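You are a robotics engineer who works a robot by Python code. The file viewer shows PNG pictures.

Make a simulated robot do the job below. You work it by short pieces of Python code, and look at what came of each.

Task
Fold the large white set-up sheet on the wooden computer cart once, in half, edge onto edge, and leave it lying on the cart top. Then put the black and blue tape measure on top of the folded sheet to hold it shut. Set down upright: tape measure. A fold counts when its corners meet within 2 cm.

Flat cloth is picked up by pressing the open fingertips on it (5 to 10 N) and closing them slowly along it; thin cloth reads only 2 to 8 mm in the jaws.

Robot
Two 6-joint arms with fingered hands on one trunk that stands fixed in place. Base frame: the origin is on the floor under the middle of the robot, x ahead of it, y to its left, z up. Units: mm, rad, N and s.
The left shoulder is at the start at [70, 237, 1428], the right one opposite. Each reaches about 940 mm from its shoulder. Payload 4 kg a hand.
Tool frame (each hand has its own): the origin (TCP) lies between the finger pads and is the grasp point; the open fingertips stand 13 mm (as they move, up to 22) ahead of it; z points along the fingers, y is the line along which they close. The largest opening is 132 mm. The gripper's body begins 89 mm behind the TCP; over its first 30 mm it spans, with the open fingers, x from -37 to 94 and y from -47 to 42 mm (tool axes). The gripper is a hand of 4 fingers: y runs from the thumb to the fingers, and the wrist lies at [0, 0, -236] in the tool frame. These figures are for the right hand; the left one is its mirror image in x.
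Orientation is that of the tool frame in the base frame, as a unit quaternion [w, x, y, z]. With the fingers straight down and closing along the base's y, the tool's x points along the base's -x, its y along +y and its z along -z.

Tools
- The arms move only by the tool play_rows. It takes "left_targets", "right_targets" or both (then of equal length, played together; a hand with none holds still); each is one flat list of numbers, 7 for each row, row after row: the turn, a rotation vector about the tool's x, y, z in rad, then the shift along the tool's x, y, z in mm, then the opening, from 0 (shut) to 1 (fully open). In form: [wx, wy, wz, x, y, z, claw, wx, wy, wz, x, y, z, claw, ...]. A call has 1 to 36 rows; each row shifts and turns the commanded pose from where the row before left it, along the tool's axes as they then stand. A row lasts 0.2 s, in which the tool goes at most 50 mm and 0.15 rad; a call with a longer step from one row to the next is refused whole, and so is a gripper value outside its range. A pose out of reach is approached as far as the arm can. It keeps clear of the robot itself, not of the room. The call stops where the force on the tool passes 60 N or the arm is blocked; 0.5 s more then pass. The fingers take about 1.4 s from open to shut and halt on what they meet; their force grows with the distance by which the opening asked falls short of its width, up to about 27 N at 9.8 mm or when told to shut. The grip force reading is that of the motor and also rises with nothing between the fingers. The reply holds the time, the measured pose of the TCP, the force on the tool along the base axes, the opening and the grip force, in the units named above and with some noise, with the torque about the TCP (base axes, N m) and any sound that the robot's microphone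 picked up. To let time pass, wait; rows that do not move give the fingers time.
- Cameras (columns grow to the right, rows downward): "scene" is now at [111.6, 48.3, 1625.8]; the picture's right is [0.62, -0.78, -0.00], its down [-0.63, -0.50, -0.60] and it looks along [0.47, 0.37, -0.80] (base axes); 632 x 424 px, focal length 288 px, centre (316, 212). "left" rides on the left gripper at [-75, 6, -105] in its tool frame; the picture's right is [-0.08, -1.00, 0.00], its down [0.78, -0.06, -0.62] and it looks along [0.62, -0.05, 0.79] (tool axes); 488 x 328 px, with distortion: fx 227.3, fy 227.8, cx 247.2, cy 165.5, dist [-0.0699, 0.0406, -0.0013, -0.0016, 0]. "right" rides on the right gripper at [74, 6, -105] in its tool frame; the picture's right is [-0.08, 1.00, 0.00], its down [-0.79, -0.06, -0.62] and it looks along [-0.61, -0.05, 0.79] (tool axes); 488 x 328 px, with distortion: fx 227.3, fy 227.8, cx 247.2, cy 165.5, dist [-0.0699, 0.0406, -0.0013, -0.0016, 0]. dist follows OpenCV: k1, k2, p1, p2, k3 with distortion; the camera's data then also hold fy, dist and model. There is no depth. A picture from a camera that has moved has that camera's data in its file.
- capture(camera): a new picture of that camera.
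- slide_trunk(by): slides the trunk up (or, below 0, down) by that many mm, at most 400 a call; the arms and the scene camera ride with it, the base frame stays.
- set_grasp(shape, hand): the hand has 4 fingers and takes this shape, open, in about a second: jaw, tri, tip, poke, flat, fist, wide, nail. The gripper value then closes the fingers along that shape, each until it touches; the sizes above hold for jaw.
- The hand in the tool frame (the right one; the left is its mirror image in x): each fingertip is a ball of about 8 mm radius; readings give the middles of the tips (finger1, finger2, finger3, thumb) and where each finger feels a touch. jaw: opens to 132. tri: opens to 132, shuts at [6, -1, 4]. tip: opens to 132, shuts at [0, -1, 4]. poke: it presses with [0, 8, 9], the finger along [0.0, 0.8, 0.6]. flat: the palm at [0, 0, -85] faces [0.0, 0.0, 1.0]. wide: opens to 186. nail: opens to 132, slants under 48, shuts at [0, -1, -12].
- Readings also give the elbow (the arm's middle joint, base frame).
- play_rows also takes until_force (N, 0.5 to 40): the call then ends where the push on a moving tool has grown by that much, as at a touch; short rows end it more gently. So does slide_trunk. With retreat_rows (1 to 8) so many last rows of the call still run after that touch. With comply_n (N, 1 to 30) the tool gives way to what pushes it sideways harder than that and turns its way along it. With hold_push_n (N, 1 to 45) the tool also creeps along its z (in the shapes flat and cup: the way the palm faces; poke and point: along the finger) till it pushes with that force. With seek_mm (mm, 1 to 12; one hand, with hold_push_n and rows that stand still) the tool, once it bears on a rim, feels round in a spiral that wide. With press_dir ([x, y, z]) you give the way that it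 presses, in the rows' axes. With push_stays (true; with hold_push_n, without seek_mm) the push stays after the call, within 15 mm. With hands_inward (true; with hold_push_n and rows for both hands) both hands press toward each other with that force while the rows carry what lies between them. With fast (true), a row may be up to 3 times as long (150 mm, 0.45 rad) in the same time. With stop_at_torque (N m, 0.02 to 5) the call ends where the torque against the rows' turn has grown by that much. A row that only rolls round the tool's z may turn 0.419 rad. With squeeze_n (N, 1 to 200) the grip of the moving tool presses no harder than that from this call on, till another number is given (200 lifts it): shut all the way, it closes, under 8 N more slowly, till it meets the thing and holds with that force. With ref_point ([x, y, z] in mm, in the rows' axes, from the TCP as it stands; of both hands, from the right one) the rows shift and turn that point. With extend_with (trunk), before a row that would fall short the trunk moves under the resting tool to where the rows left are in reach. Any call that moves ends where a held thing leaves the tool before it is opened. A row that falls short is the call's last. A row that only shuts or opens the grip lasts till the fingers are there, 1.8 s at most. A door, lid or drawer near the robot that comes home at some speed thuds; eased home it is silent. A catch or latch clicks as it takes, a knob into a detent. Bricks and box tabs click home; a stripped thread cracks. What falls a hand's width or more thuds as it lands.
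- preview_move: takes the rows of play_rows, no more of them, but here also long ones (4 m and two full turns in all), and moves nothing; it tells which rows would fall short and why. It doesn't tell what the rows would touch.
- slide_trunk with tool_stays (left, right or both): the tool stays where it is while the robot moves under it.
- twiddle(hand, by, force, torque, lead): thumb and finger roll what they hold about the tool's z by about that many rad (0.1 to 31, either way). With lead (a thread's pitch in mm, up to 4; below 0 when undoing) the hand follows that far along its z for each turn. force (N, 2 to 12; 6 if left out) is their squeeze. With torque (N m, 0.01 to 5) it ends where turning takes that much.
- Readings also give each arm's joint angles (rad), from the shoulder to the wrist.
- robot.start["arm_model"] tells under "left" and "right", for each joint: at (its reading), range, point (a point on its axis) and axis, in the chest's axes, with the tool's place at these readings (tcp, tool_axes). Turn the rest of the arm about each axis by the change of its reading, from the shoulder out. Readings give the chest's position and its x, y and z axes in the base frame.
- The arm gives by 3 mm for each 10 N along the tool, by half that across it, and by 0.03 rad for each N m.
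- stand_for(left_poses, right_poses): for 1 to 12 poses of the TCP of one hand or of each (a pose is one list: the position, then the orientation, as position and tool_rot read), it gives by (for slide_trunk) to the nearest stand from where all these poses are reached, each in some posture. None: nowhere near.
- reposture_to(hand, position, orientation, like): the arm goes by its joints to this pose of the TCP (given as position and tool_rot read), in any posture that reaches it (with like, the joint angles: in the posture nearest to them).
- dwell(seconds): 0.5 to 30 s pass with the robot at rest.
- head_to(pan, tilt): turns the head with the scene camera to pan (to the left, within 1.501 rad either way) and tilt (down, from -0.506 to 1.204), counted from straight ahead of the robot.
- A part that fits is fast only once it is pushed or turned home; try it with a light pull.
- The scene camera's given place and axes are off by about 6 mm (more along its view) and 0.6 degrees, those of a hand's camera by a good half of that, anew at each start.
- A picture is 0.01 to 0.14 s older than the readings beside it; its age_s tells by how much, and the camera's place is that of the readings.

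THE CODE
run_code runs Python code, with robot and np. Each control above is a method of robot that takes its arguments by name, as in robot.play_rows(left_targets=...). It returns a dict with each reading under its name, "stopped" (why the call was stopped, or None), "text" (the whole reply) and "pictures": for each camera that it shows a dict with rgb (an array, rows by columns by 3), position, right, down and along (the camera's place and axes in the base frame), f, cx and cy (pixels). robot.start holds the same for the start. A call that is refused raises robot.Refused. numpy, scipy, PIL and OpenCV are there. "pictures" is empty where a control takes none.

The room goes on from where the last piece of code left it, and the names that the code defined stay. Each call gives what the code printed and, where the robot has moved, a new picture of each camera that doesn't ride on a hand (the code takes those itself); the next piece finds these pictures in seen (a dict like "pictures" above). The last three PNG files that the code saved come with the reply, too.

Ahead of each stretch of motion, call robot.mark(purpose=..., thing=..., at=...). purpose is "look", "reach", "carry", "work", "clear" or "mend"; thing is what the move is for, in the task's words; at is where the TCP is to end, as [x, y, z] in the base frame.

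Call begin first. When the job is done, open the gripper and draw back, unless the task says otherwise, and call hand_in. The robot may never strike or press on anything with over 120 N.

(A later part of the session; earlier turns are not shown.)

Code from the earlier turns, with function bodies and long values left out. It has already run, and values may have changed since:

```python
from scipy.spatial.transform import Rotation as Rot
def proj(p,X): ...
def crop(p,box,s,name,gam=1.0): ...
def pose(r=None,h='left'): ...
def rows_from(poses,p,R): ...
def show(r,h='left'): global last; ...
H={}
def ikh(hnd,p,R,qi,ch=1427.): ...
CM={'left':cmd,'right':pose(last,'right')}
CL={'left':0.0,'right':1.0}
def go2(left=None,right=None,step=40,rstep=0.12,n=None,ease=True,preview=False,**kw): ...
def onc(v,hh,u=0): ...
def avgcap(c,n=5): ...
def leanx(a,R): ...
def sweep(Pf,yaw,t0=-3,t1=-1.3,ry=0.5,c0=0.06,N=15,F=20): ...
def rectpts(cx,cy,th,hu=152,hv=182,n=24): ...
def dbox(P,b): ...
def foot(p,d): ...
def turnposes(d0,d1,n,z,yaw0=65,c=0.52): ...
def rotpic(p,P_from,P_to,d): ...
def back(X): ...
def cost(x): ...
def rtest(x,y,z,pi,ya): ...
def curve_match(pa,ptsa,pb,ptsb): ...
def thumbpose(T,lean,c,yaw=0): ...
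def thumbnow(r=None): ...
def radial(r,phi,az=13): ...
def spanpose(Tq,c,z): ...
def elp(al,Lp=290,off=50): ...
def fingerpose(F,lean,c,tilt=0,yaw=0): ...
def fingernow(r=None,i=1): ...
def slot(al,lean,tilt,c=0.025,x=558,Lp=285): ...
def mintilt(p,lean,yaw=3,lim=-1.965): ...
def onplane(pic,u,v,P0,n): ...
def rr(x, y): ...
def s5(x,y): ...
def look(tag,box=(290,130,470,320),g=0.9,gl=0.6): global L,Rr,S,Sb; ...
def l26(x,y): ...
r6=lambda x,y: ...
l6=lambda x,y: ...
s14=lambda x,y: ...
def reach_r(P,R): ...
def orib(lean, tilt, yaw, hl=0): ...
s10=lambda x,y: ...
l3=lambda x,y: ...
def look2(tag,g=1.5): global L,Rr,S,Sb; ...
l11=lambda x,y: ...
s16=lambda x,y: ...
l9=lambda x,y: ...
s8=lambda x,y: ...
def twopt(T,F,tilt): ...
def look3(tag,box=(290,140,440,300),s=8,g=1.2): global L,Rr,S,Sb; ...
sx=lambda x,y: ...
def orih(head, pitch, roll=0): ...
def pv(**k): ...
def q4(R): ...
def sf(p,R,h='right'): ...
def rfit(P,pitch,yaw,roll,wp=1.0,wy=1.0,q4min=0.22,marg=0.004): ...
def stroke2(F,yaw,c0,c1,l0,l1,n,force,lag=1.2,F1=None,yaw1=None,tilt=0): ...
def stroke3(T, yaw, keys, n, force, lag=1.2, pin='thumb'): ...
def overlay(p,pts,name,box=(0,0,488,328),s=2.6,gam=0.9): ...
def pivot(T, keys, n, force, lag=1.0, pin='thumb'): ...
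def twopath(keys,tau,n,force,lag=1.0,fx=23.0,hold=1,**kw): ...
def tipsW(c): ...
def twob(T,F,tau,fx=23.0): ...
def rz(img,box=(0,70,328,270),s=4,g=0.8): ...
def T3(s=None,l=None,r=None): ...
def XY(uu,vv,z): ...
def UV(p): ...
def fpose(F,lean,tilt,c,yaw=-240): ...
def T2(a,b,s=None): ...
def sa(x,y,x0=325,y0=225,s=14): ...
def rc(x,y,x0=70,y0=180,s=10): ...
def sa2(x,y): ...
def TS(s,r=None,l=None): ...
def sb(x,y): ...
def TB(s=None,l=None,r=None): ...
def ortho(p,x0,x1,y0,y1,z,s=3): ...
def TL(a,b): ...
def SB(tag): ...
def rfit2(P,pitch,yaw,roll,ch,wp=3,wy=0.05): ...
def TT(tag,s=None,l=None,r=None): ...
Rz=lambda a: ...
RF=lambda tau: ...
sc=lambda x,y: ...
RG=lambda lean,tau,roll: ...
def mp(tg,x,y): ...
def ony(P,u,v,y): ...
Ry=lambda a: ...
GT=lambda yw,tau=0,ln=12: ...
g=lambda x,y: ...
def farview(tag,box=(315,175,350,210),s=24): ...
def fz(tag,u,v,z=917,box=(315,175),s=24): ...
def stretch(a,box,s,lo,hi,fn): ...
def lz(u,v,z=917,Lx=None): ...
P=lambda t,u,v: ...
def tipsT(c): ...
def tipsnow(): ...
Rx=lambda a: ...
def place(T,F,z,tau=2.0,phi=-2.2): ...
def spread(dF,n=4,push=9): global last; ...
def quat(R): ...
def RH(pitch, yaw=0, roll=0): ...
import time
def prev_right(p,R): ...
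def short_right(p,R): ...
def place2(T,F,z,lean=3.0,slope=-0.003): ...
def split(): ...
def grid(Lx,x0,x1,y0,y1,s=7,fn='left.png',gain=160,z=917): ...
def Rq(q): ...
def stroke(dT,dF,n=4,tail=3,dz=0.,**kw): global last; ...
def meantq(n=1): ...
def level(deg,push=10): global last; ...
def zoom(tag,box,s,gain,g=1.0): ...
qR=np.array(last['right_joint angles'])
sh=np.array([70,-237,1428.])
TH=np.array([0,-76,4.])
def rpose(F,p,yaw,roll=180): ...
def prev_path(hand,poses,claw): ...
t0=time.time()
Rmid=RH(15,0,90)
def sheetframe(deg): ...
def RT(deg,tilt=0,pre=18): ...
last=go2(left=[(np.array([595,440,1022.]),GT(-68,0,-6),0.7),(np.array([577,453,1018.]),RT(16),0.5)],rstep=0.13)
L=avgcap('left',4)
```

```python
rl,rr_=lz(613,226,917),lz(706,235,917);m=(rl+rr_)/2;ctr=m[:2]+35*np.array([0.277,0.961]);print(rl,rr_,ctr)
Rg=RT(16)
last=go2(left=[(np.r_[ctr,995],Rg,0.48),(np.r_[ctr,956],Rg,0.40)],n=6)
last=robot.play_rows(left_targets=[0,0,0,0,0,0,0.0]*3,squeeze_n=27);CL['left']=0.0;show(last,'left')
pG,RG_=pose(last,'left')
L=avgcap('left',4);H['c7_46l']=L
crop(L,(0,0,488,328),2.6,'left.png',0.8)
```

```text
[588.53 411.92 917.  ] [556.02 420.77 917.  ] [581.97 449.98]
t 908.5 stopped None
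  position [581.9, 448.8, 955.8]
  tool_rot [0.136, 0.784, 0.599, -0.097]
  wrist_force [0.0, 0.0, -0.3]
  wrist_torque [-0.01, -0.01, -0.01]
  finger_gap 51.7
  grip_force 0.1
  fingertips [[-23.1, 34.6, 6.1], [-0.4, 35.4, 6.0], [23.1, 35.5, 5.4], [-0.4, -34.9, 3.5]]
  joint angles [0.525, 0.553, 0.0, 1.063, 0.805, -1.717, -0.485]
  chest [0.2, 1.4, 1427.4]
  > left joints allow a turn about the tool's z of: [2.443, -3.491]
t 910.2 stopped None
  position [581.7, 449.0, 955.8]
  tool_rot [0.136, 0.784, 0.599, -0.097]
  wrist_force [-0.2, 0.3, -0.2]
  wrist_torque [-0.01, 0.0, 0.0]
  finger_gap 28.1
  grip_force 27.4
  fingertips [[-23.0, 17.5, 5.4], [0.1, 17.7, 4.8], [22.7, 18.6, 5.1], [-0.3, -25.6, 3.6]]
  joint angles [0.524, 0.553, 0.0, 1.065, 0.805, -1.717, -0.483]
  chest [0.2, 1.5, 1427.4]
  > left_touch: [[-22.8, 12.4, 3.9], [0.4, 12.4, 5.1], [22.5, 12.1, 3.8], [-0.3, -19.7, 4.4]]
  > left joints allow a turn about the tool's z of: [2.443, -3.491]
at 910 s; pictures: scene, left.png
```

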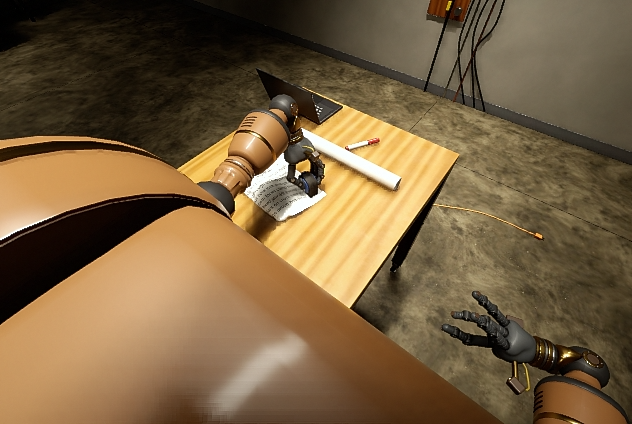

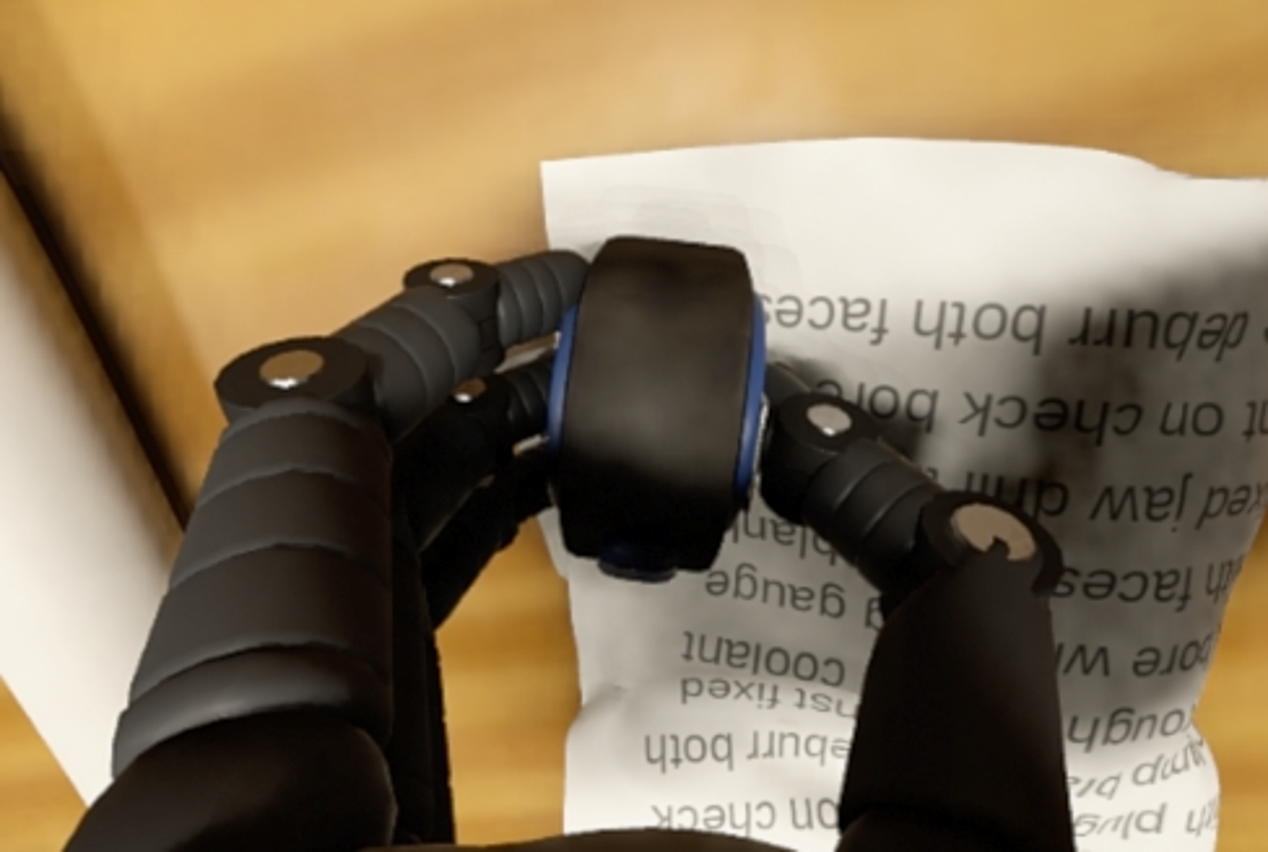

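```python
rl,rr_=lz(611,237,916),lz(741,250,916);print(rl,rr_,'B',lz(541,162))
EDGE=RG_.T@((rl+rr_)/2-pG);print('rear edge in tool',EDGE)
CM['left']=(pG,Rg)
robot.mark(purpose='work',thing='set-up sheet (slide it within the right hand\'s reach)',at=[566,200,956])
DOWN=[float(v) for v in Rg.T@np.array([0,0,-1.])]
W=[(np.array([572,330,pG[2]]),RT(26),0.0),(np.array([566,212,pG[2]]),RT(36),0.0)]
PP=go2(left=W,n=20,preview=True)
last=robot.play_rows(left_targets=[0,0,0,0,0,0,0.]*3+[float(v) for v in rows_from(PP['left'],*CM['left'])],hold_push_n=8,press_dir=DOWN);show(last,'left')
CM['left']=pose(last,'left')
L=avgcap('left',3);H['c7_47l']=L
crop(L,(0,0,488,328),2.6,'left.png',0.9)
grid(L,480,680,100,320,5,'scene.png',gain=230)
```

```text
[587.19 413.03 916.  ] [554.07 422.   916.  ] B [601.29 391.84 917.  ]
rear edge in tool [-19.11  -6.77  47.82]
20 rows every row is in reach
left fingertips at the last pose, as now bent (base frame): [[567.0, 182.0, 961.0], [580.0, 200.0, 954.0], [592.0, 217.0, 947.0], [544.0, 225.0, 952.0]]
t 915.2 stopped None
  position [566.8, 212.4, 953.7]
  tool_rot [0.117, 0.875, 0.456, -0.118]
  wrist_force [-0.2, 3.0, 9.0]
  wrist_torque [-0.01, 0.0, -0.02]
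  finger_gap 28.1
  grip_force 27.0
  fingertips [[-23.0, 17.5, 5.4], [0.1, 17.7, 4.8], [22.7, 18.6, 5.1], [-0.3, -25.6, 3.6]]
  joint angles [0.45, 0.11, 0.0, 1.379, 0.44, -1.923, -0.529]
  chest [-0.3, -0.2, 1427.9]
  > left_touch: [[-23.2, 12.4, 4.0], [-0.3, 11.7, 3.9], [23.4, 12.2, 4.3], [-0.3, -20.1, 3.2]]
  > left joints allow a turn about the tool's z of: [2.443, -3.491]
at 915 s; pictures: scene, left.png, scene.png
```

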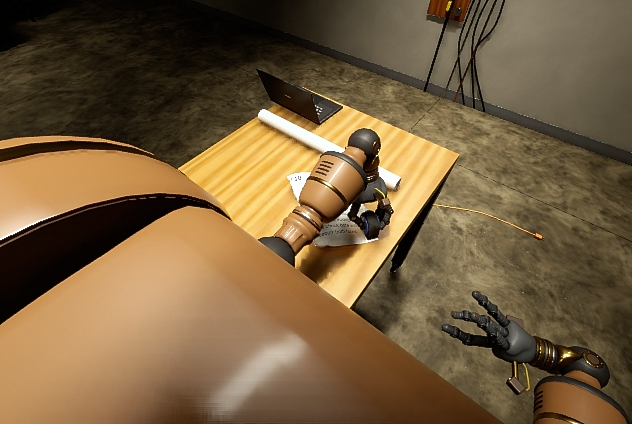

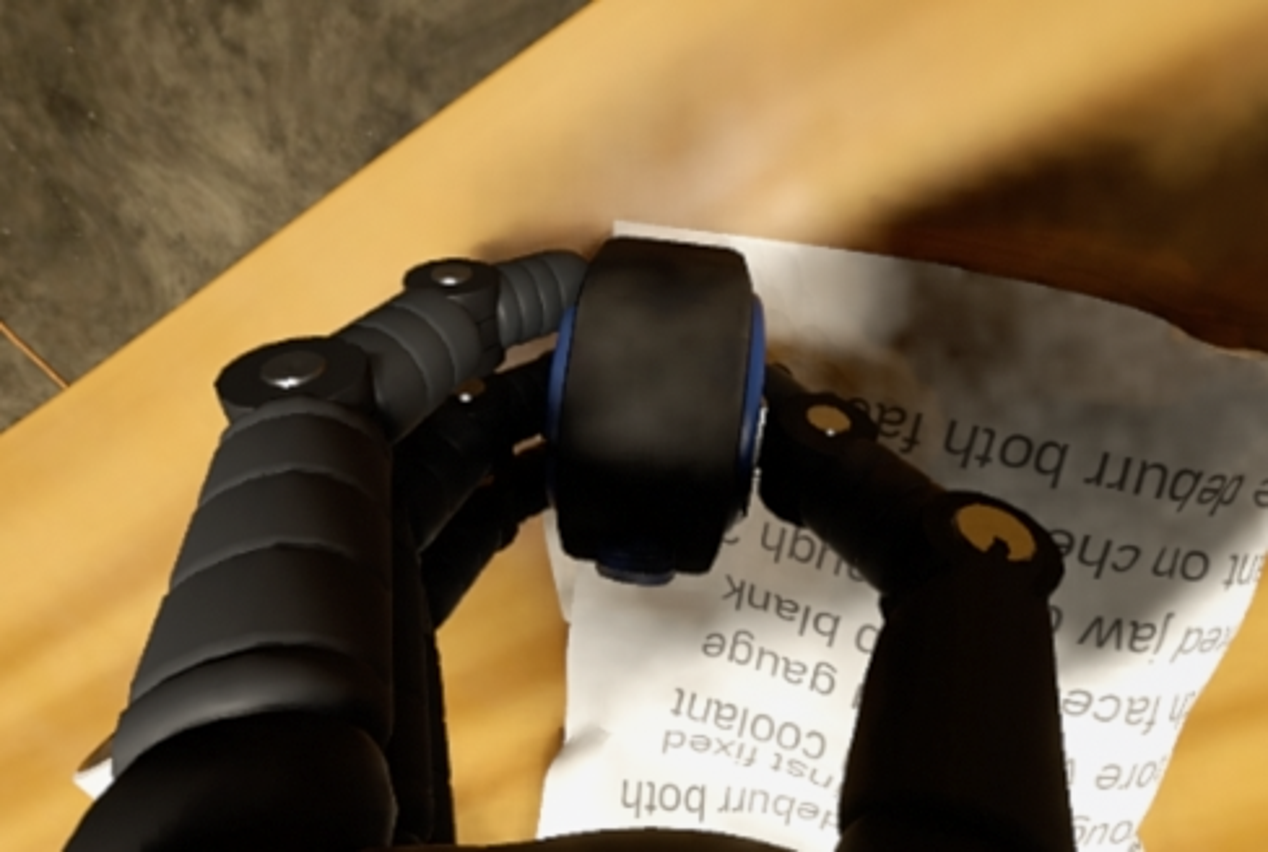

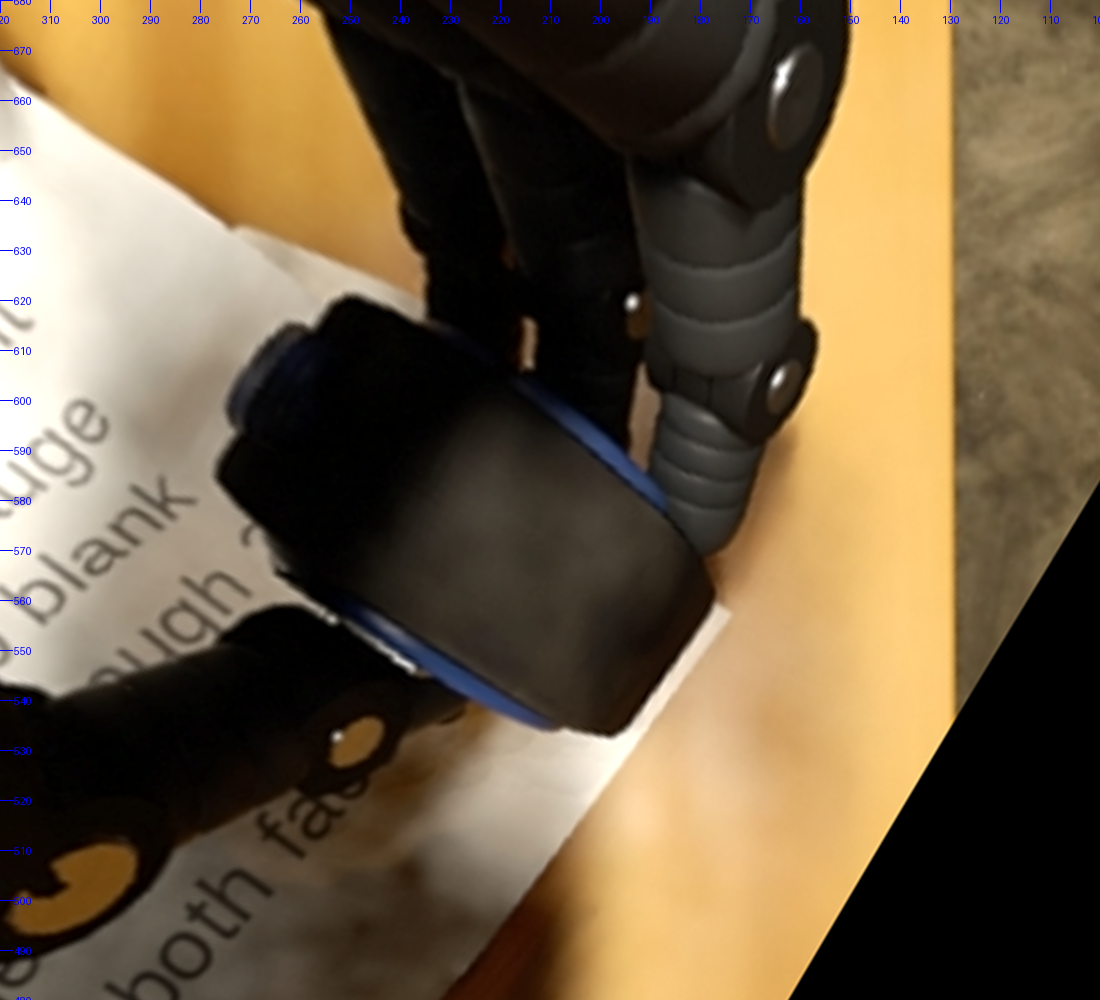

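```python
p0=CM['left'][0]
W=[(np.array([566,165,p0[2]]),RT(25),0.0)]
PP=go2(left=W,n=9,preview=True)
last=robot.play_rows(left_targets=[float(v) for v in rows_from(PP['left'],*CM['left'])],hold_push_n=8,press_dir=DOWN);show(last,'left')
CM['left']=pose(last,'left')
L=avgcap('left',3);H['c7_48l']=L
crop(L,(0,0,488,328),2.6,'left.png',0.9)
grid(L,480,680,80,300,5,'scene.png',gain=230)
```

```text
9 rows every row is in reach
left fingertips at the last pose, as now bent (base frame): [[572.0, 135.0, 954.0], [581.0, 155.0, 947.0], [591.0, 175.0, 940.0], [541.0, 173.0, 945.0]]
t 917.3 stopped None
  position [566.4, 165.4, 954.6]
  tool_rot [0.127, 0.827, 0.537, -0.103]
  wrist_force [1.4, 1.5, 8.3]
  wrist_torque [0.0, 0.08, -0.01]
  finger_gap 28.1
  grip_force 27.6
  fingertips [[-23.0, 17.5, 5.4], [0.1, 17.7, 4.8], [22.7, 18.6, 5.1], [-0.3, -25.6, 3.6]]
  joint angles [0.398, 0.01, 0.0, 1.464, 0.354, -1.88, -0.318]
  chest [-0.2, -0.1, 1427.9]
  > left_touch: [[-23.4, 12.9, 4.3], [0.1, 12.4, 5.2], [23.5, 12.7, 3.7], [0.5, -19.9, 3.1]]
  > left joints allow a turn about the tool's z of: [2.618, -3.316]
at 917 s; pictures: scene, left.png, scene.png
```

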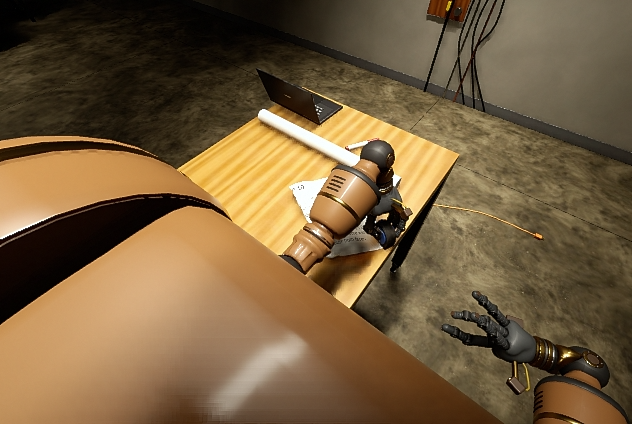

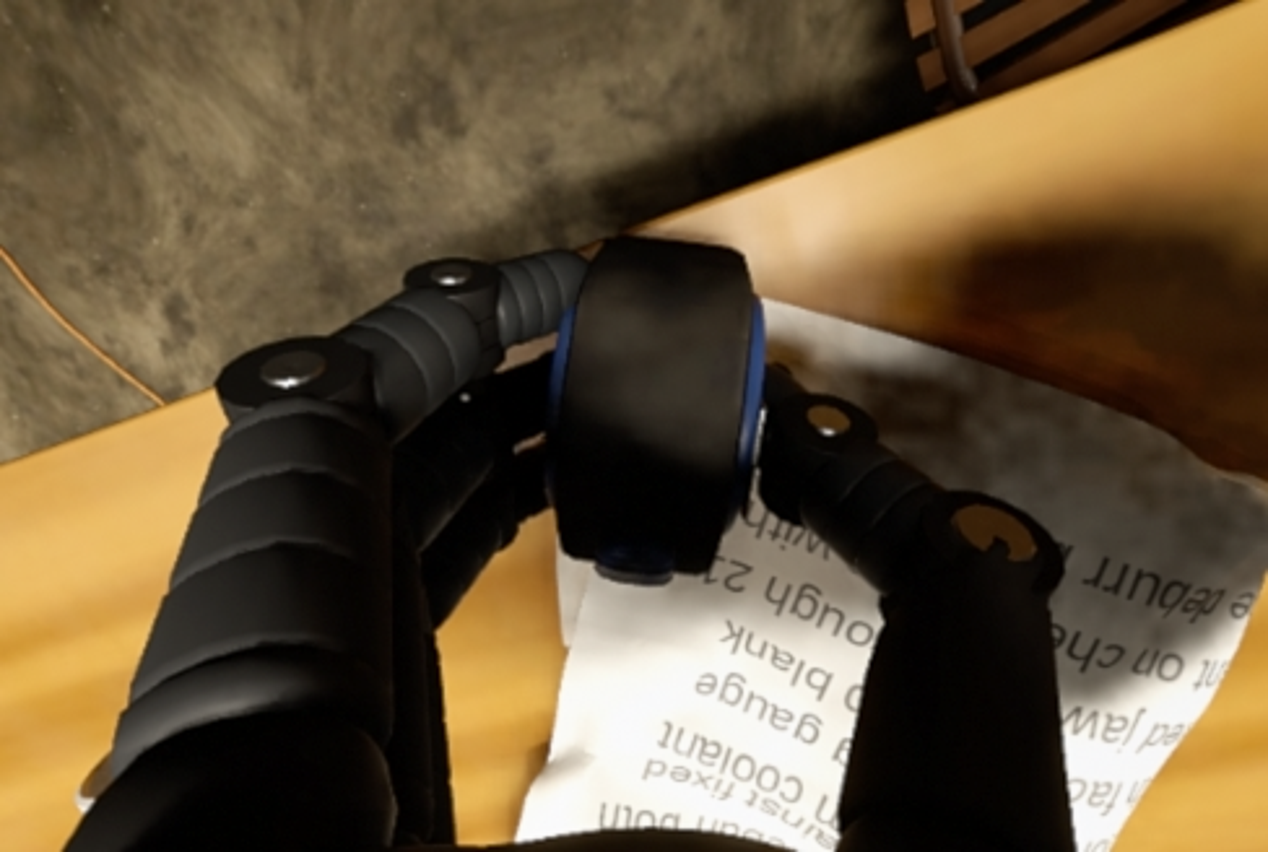

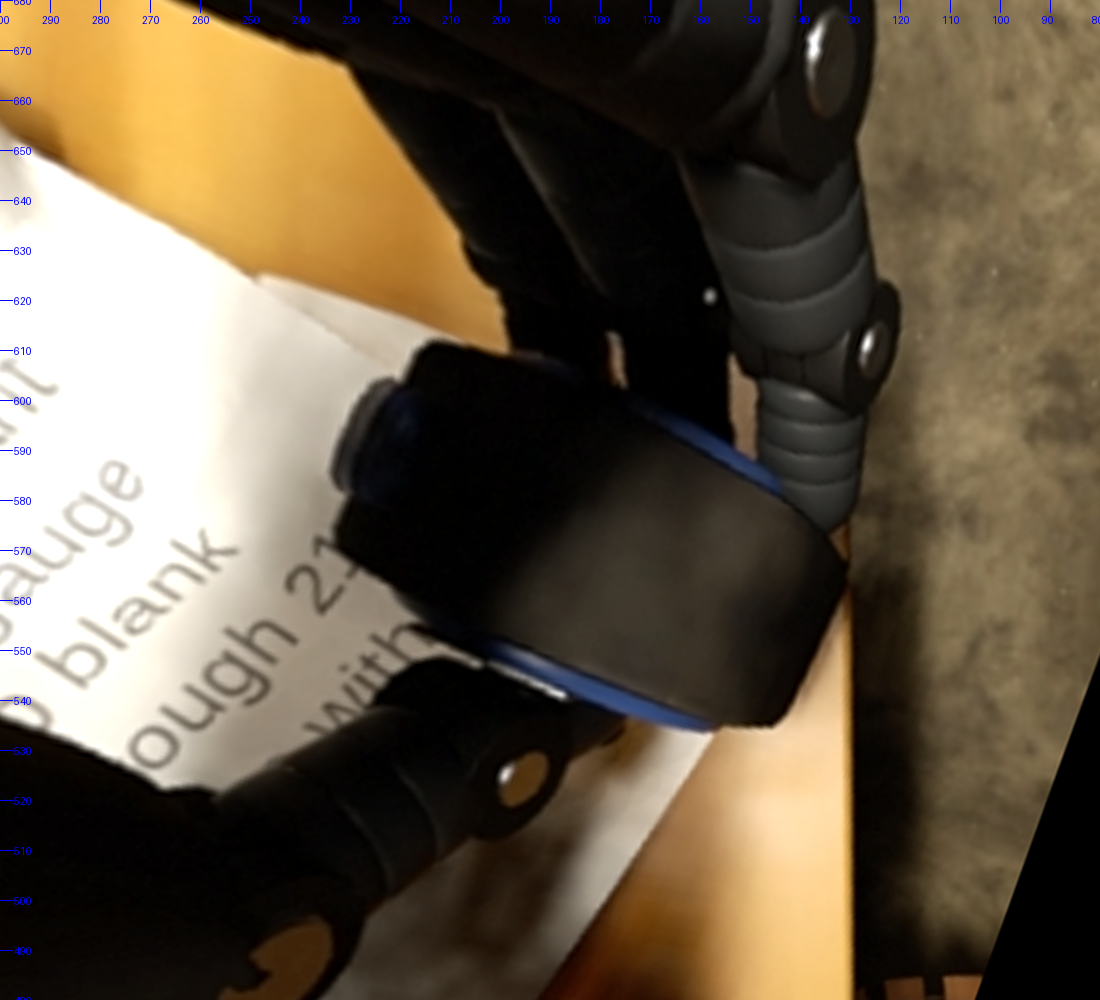

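```python
def tapepose(B,deg,ee,nn,tilt,lift=0,side=0):
    e_,n_=sheetframe(deg);R=RT(deg,tilt)
    if side: R=Rot.from_rotvec(np.radians(side)*e_).as_matrix()@R
    return np.r_[B,916+lift]+ee*e_+nn*n_-R@EDGE,R
qL=np.array(last['left_joint angles'])
B0=np.array([556,141.])
for ch in (1427,1402,1387):
    out=[]
    for ee,tilt,lift,side in ((6,18,25,0),(6,18,25,-6),(6,18,0,0),(26,18,0,0),(46,18,0,0),(6,0,0,0),(46,0,0,0)):
        p,R=tapepose(B0,33,ee,22,tilt,lift,side);q,er=ikh('left',p,R,qL,ch)
        out.append(f"{er:.0f}[{q[0]:.2f},{q[1]:.2f},{q[5]:.2f}]")
    print(ch,out)
    for yaw in (0,-4,-8):
      for pit in (30,38):
        tcp,R=rpose((590,178,924),pit,yaw);q,er=ikh('right',tcp,R,np.r_[qR[:6],1.3],ch)
        print('   ',yaw,pit,round(er,1),q[[0,1,3]].round(2),'margin',round(q[1]+0.06+0.3*q[0],3))
print(tapepose(B0,33,6,22,18,0,-6)[1][:,2])
```

```text
1427 ['0[0.32,-0.15,-1.94]', '0[0.26,-0.11,-1.87]', '0[0.30,-0.14,-1.87]', '0[0.33,-0.09,-1.87]', '0[0.36,-0.04,-1.86]', '0[0.42,0.05,-1.92]', '0[0.48,0.12,-1.89]']
    0 30 3.6 [ 0.77 -0.24  0.18] margin 0.047
    0 38 0.0 [ 0.61 -0.27  0.57] margin -0.03
    -4 30 12.5 [ 0.78 -0.24  0.18] margin 0.05
    -4 38 0.0 [ 0.78 -0.26  0.26] margin 0.034
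    -8 30 21.5 [ 0.79 -0.25  0.18] margin 0.052
    -8 38 8.6 [ 0.83 -0.26  0.18] margin 0.049
1402 ['0[0.35,-0.15,-2.01]', '0[0.28,-0.11,-1.94]', '0[0.32,-0.15,-1.94]', '0[0.35,-0.09,-1.93]', '0[0.38,-0.05,-1.92]', '0[0.43,0.05,-1.99]', '0[0.50,0.12,-1.95]']
    0 30 0.0 [ 0.62 -0.25  0.52] margin -0.008
    0 38 0.0 [ 0.55 -0.29  0.75] margin -0.062
    -4 30 1.8 [ 0.81 -0.24  0.18] margin 0.06
    -4 38 0.0 [ 0.64 -0.28  0.59] margin -0.023
    -8 30 11.1 [ 0.83 -0.25  0.18] margin 0.062
    -8 38 0.0 [ 0.79 -0.26  0.32] margin 0.034
1387 ['8[0.35,-0.16,-2.01]', '0[0.30,-0.12,-1.98]', '0[0.34,-0.15,-1.98]', '0[0.37,-0.10,-1.97]', '0[0.40,-0.05,-1.96]', '3[0.44,0.06,-2.01]', '0[0.51,0.13,-1.99]']
    0 30 0.0 [ 0.58 -0.26  0.65] margin -0.03
    0 38 0.0 [ 0.53 -0.3   0.83] margin -0.078
    -4 30 0.0 [ 0.7  -0.25  0.45] margin 0.017
    -4 38 0.0 [ 0.61 -0.28  0.7 ] margin -0.041
    -8 30 5.1 [ 0.84 -0.25  0.18] margin 0.067
    -8 38 0.0 [ 0.71 -0.27  0.52] margin 0.001
[ 0.17 -0.11 -0.98]
at 917 s; pictures: none, as the robot has not moved
```

```python
p0,R0=pose(last,'left');CM['left']=(p0,R0)
pL,RL=tapepose(B0,33,14,26,8,lift=52,side=-7)
print(ikh('left',pL,RL,qL,1427))
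CM['right']=(pose(last,'right')[0],CM['right'][1])
tcpF,RF_=rpose((590,178,949),38,-7)   # trunk still 25 mm higher
w=tcpF-236*RF_[:,2];print(tcpF,w)
pR1=tcpF+[12,-105,22]
WR=[(np.array([500,-60,965.]),RH(15,-12,60),0.7),(np.array([560,-35,935.]),RH(28,-9,125),0.9),(pR1,RF_,1.0)]
WL=[(p0+[0,0,32],R0,0.0),(pL,RL,0.0),(pL,RL,0.0)]
PP=go2(left=WL,right=WR,n=32,preview=True)
print(ikh('right',pR1,RF_,np.r_[qR[:6],1.3],1427),np.linalg.norm(pR1-236*RF_[:,2]-sh))
```

```text
(array([ 0.34,  0.05,  0.  ,  1.74,  0.35, -1.96, -0.44]), np.float64(3.5884501518988204e-12))
[596.09 128.43 891.57] [ 618.75  -56.15 1036.87]
32 rows every row is in reach
left fingertips at the last pose, as now bent (base frame): [[555.0, 161.0, 1010.0], [568.0, 180.0, 1006.0], [580.0, 198.0, 1002.0], [531.0, 203.0, 998.0]]
right fingertips at the last pose, as now bent (base frame): [[640.0, -46.0, 840.0], [610.0, 5.0, 882.0], [594.0, -52.0, 840.0], [604.0, 50.0, 942.0]]
(array([ 0.63, -0.12,  0.  ,  0.74,  0.81, -1.47,  1.39]), np.float64(1.5532230643921192e-12)) 675.6113769034567
at 917 s; pictures: scene
```

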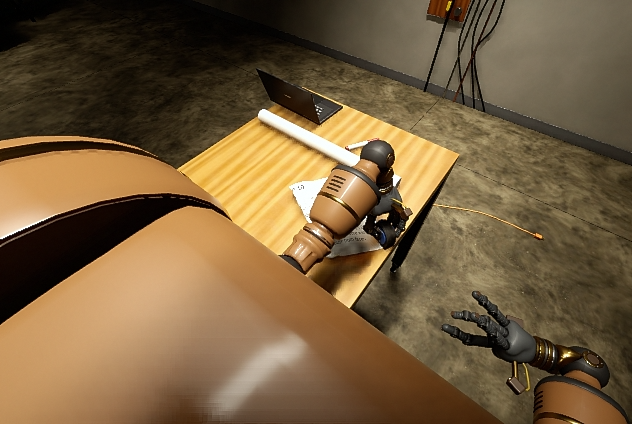

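```python
robot.mark(purpose='reach',thing='set-up sheet (right thumb for the lower corner)',at=[596,128,867])
last=go2(left=WL,right=WR,n=32)
last=robot.slide_trunk(by=-25);show(last,'left');show(last,'right')
for h in ('left','right'): CM[h]=(CM[h][0]+[0,0,-25],CM[h][1])
L=avgcap('left',3);H['c7_49l']=L;Rr=avgcap('right',3);H['c7_49r']=Rr
crop(L,(0,0,488,328),2.6,'left.png',0.9)
crop(Rr,(0,0,488,328),2.6,'r_rot.png',0.9)
grid(L,480,680,80,300,5,'scene.png',gain=230)
```

```text
t 925.1 stopped None
  position [552.3, 191.2, 1008.1]
  tool_rot [0.141, 0.87, 0.472, -0.025]
  wrist_force [-0.7, -0.4, -2.9]
  wrist_torque [-0.04, 0.0, -0.02]
  finger_gap 28.1
  grip_force 26.8
  fingertips [[-23.0, 17.5, 5.4], [0.1, 17.7, 4.8], [22.7, 18.6, 5.1], [-0.3, -25.6, 3.6]]
  joint angles [0.33, 0.052, 0.0, 1.74, 0.351, -1.958, -0.442]
  chest [-0.5, 0.5, 1427.3]
  > left_touch: [[-22.8, 11.7, 3.4], [0.0, 12.3, 3.7], [22.9, 11.9, 5.0], [-0.3, -19.8, 3.8]]
  > left joints allow a turn about the tool's z of: [2.443, -3.316]
  > right joints allow a turn about the tool's z of: [1.571, -4.363]
t 925.1 stopped None
  position [608.7, 23.5, 914.1]
  tool_rot [-0.438, 0.897, 0.057, -0.028]
  wrist_force [0.6, -0.4, -0.3]
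  wrist_torque [-0.01, -0.01, 0.01]
  finger_gap 130.5
  grip_force 0.0
  fingertips [[23.2, 103.5, -12.4], [0.4, 74.2, 5.5], [-23.0, 102.9, -11.8], [0.3, -75.4, 2.8]]
  joint angles [0.625, -0.119, 0.0, 0.747, 0.815, -1.48, 1.393]
  chest [-0.5, 0.5, 1427.3]
  > left_touch: [[-22.8, 11.7, 3.4], [0.0, 12.3, 3.7], [22.9, 11.9, 5.0], [-0.3, -19.8, 3.8]]
  > left joints allow a turn about the tool's z of: [2.443, -3.316]
  > right joints allow a turn about the tool's z of: [1.571, -4.363]
t 926.1 stopped None
  position [552.8, 190.2, 982.8]
  tool_rot [0.141, 0.87, 0.472, -0.025]
  wrist_force [0.1, -0.1, -2.6]
  wrist_torque [-0.02, -0.02, -0.02]
  finger_gap 28.1
  grip_force 26.9
  fingertips [[-23.0, 17.5, 5.4], [0.1, 17.7, 4.8], [22.7, 18.6, 5.1], [-0.3, -25.6, 3.6]]
  joint angles [0.33, 0.052, 0.0, 1.742, 0.349, -1.958, -0.442]
  chest [-0.6, -0.1, 1401.3]
  > left_touch: [[-23.1, 12.4, 4.0], [0.0, 12.0, 4.4], [22.7, 11.6, 4.1], [-0.5, -20.4, 4.0]]
t 926.1 stopped None
  position [606.9, 24.0, 888.8]
  tool_rot [-0.439, 0.896, 0.057, -0.027]
  wrist_force [0.1, -0.5, -0.2]
  wrist_torque [-0.02, 0.02, -0.02]
  finger_gap 130.5
  grip_force 0.0
  fingertips [[23.2, 103.5, -12.4], [0.4, 74.2, 5.5], [-23.0, 102.9, -11.8], [0.3, -75.4, 2.8]]
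  joint angles [0.623, -0.119, 0.0, 0.749, 0.815, -1.48, 1.393]
  chest [-0.6, -0.1, 1401.3]
  > left_touch: [[-23.1, 12.4, 4.0], [0.0, 12.0, 4.4], [22.7, 11.6, 4.1], [-0.5, -20.4, 4.0]]
at 926 s; pictures: scene, left.png, r_rot.png, scene.png
```

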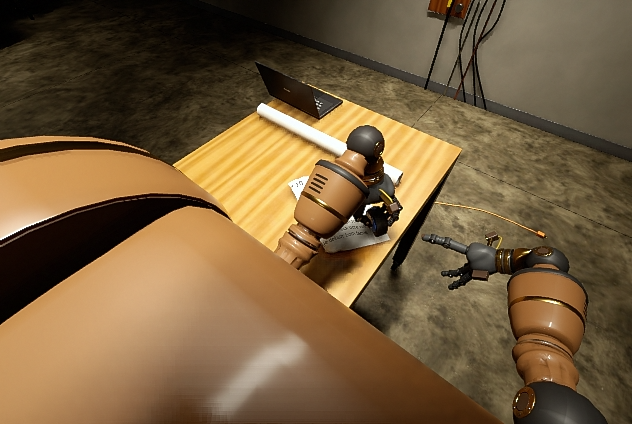

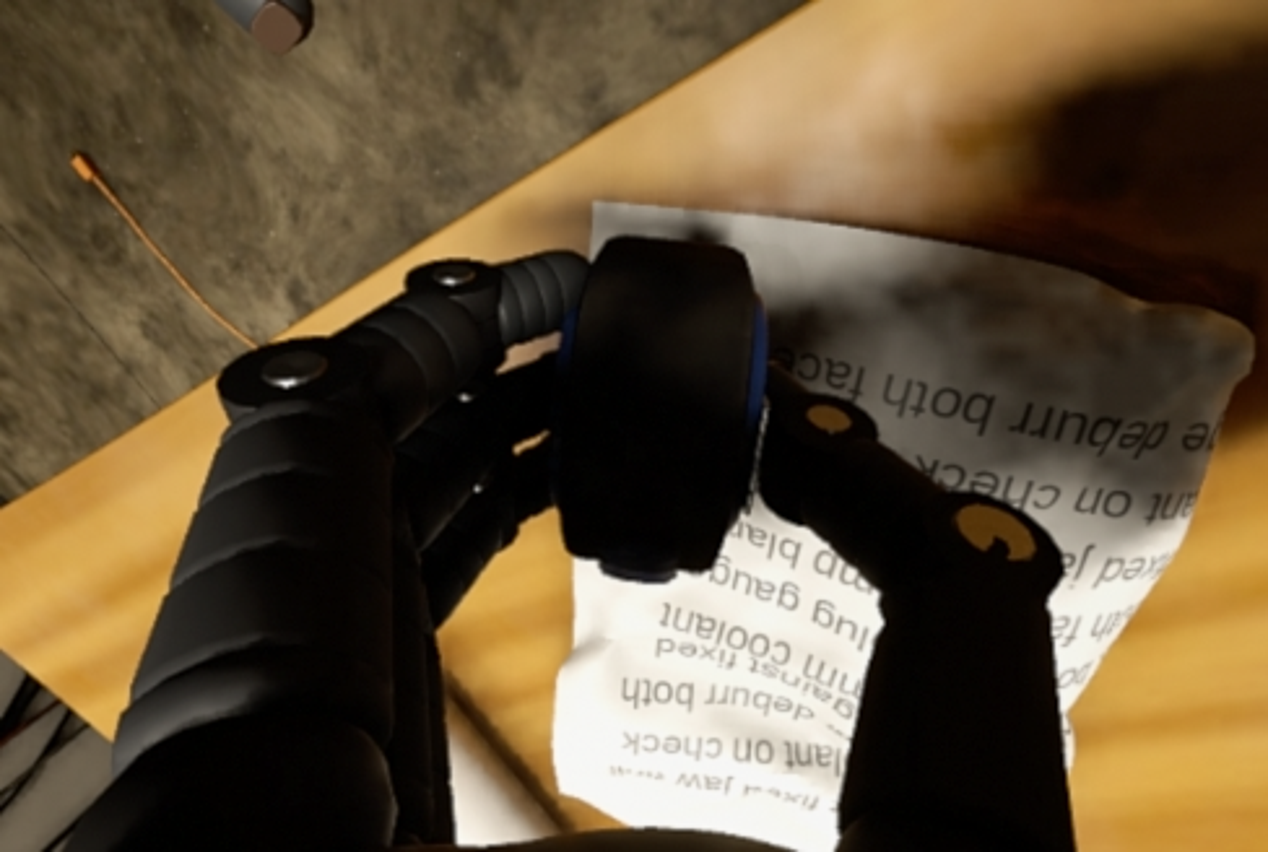

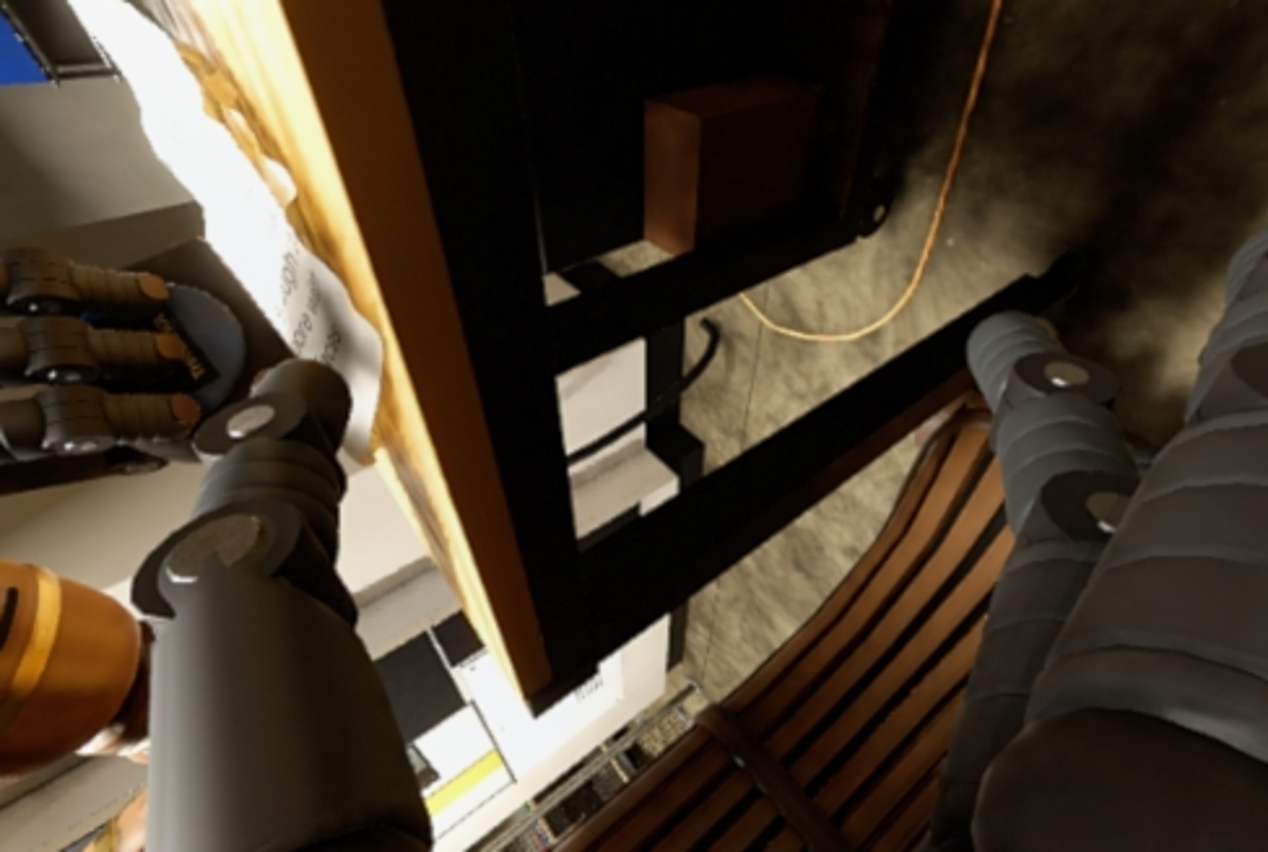

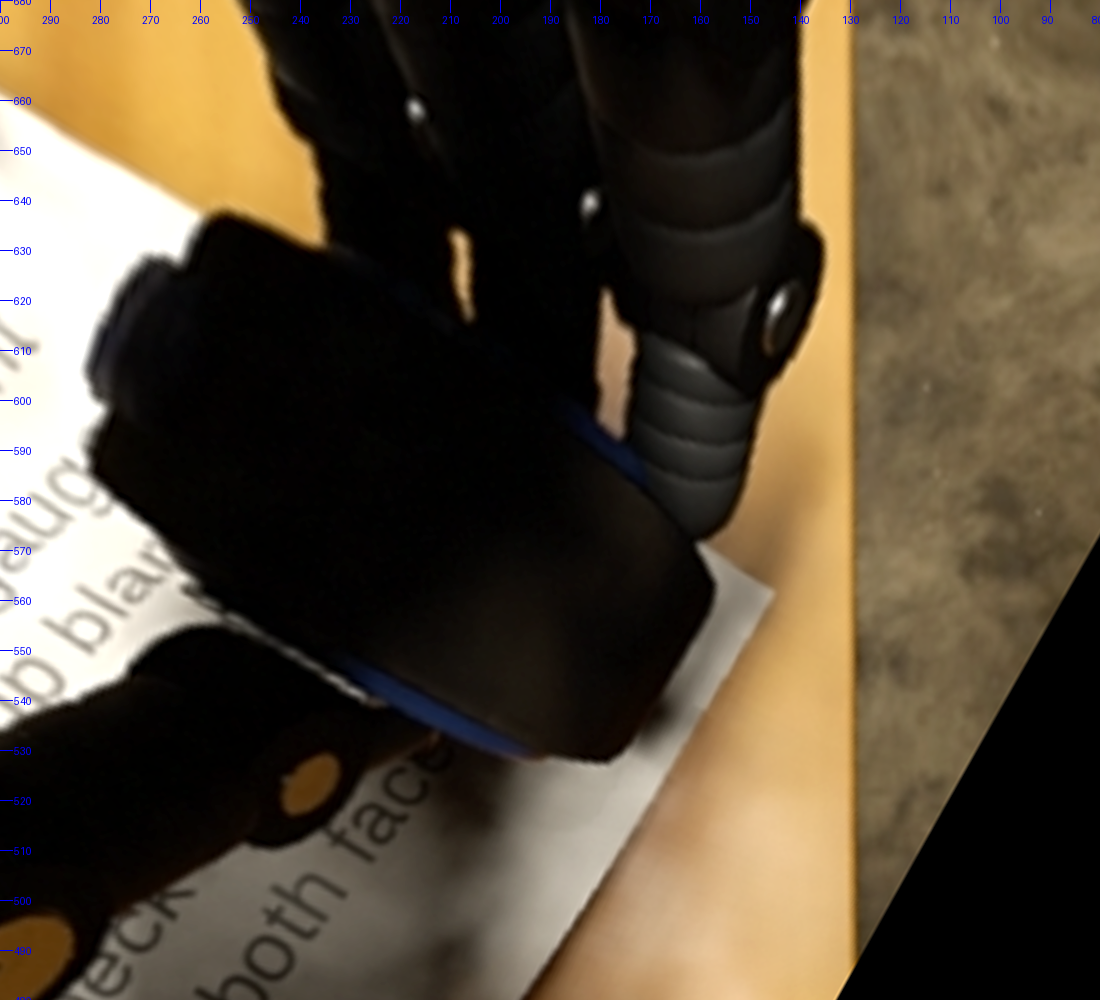

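```python
import inspect
from PIL import Image
L=avgcap('left');Rr=avgcap('right');S=avgcap('scene')
H['c8_0l']=L;H['c8_0r']=Rr;H['c8_0s']=S
Image.fromarray(L['rgb']).resize((int(488*2.6),int(328*2.6)),Image.BICUBIC).save('left.png')
Image.fromarray(Rr['rgb']).resize((int(488*2.6),int(328*2.6)),Image.BICUBIC).save('right.png')
Image.fromarray(S['rgb']).resize((632*2,424*2),Image.BICUBIC).save('scene.png')
print(TH,EDGE,DOWN)
print(last['text'])
```

```text
[  0. -76.   4.] [-19.11  -6.77  47.82] [0.3090169943749474, -0.09941247612902045, 0.9458465291882032]
t: 926.1
left_position: [552.8, 190.2, 982.8]
left_tool_rot: [0.141, 0.87, 0.472, -0.025]
left_wrist_force: [0.1, -0.1, -2.6]
left_wrist_torque: [-0.02, -0.02, -0.02]
left_finger_gap: 28.1
left_grip_force: 26.9
left_shape: jaw
left_fingertips: [[-23.0, 17.5, 5.4], [0.1, 17.7, 4.8], [22.7, 18.6, 5.1], [-0.3, -25.6, 3.6]]
left_touch: [[-23.1, 12.4, 4.0], [0.0, 12.0, 4.4], [22.7, 11.6, 4.1], [-0.5, -20.4, 4.0]]
left_joint angles: [0.33, 0.052, 0.0, 1.742, 0.349, -1.958, -0.442]
left_elbow: [212.1, 256.7, 1075.3]
right_position: [606.9, 24.0, 888.8]
right_tool_rot: [-0.439, 0.896, 0.057, -0.027]
right_wrist_force: [0.1, -0.5, -0.2]
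right_wrist_torque: [-0.02, 0.02, -0.02]
right_finger_gap: 130.5
right_grip_force: 0.0
right_shape: tip
right_fingertips: [[23.2, 103.5, -12.4], [0.4, 74.2, 5.5], [-23.0, 102.9, -11.8], [0.3, -75.4, 2.8]]
right_joint angles: [0.623, -0.119, 0.0, 0.749, 0.815, -1.48, 1.393]
right_elbow: [301.1, -193.4, 1132.9]
trunk travel left (down, up): [-885.0, 55.0]
chest position: [-0.6, -0.1, 1401.3]
chest axes: [[1.0, -0.0001, 0.0001], [0.0001, 1.0, 0.0], [-0.0001, 0.0, 1.0]]
head pan, tilt: [0.67, 0.923]
at 926 s; pictures: left.png, right.png, scene.png
```

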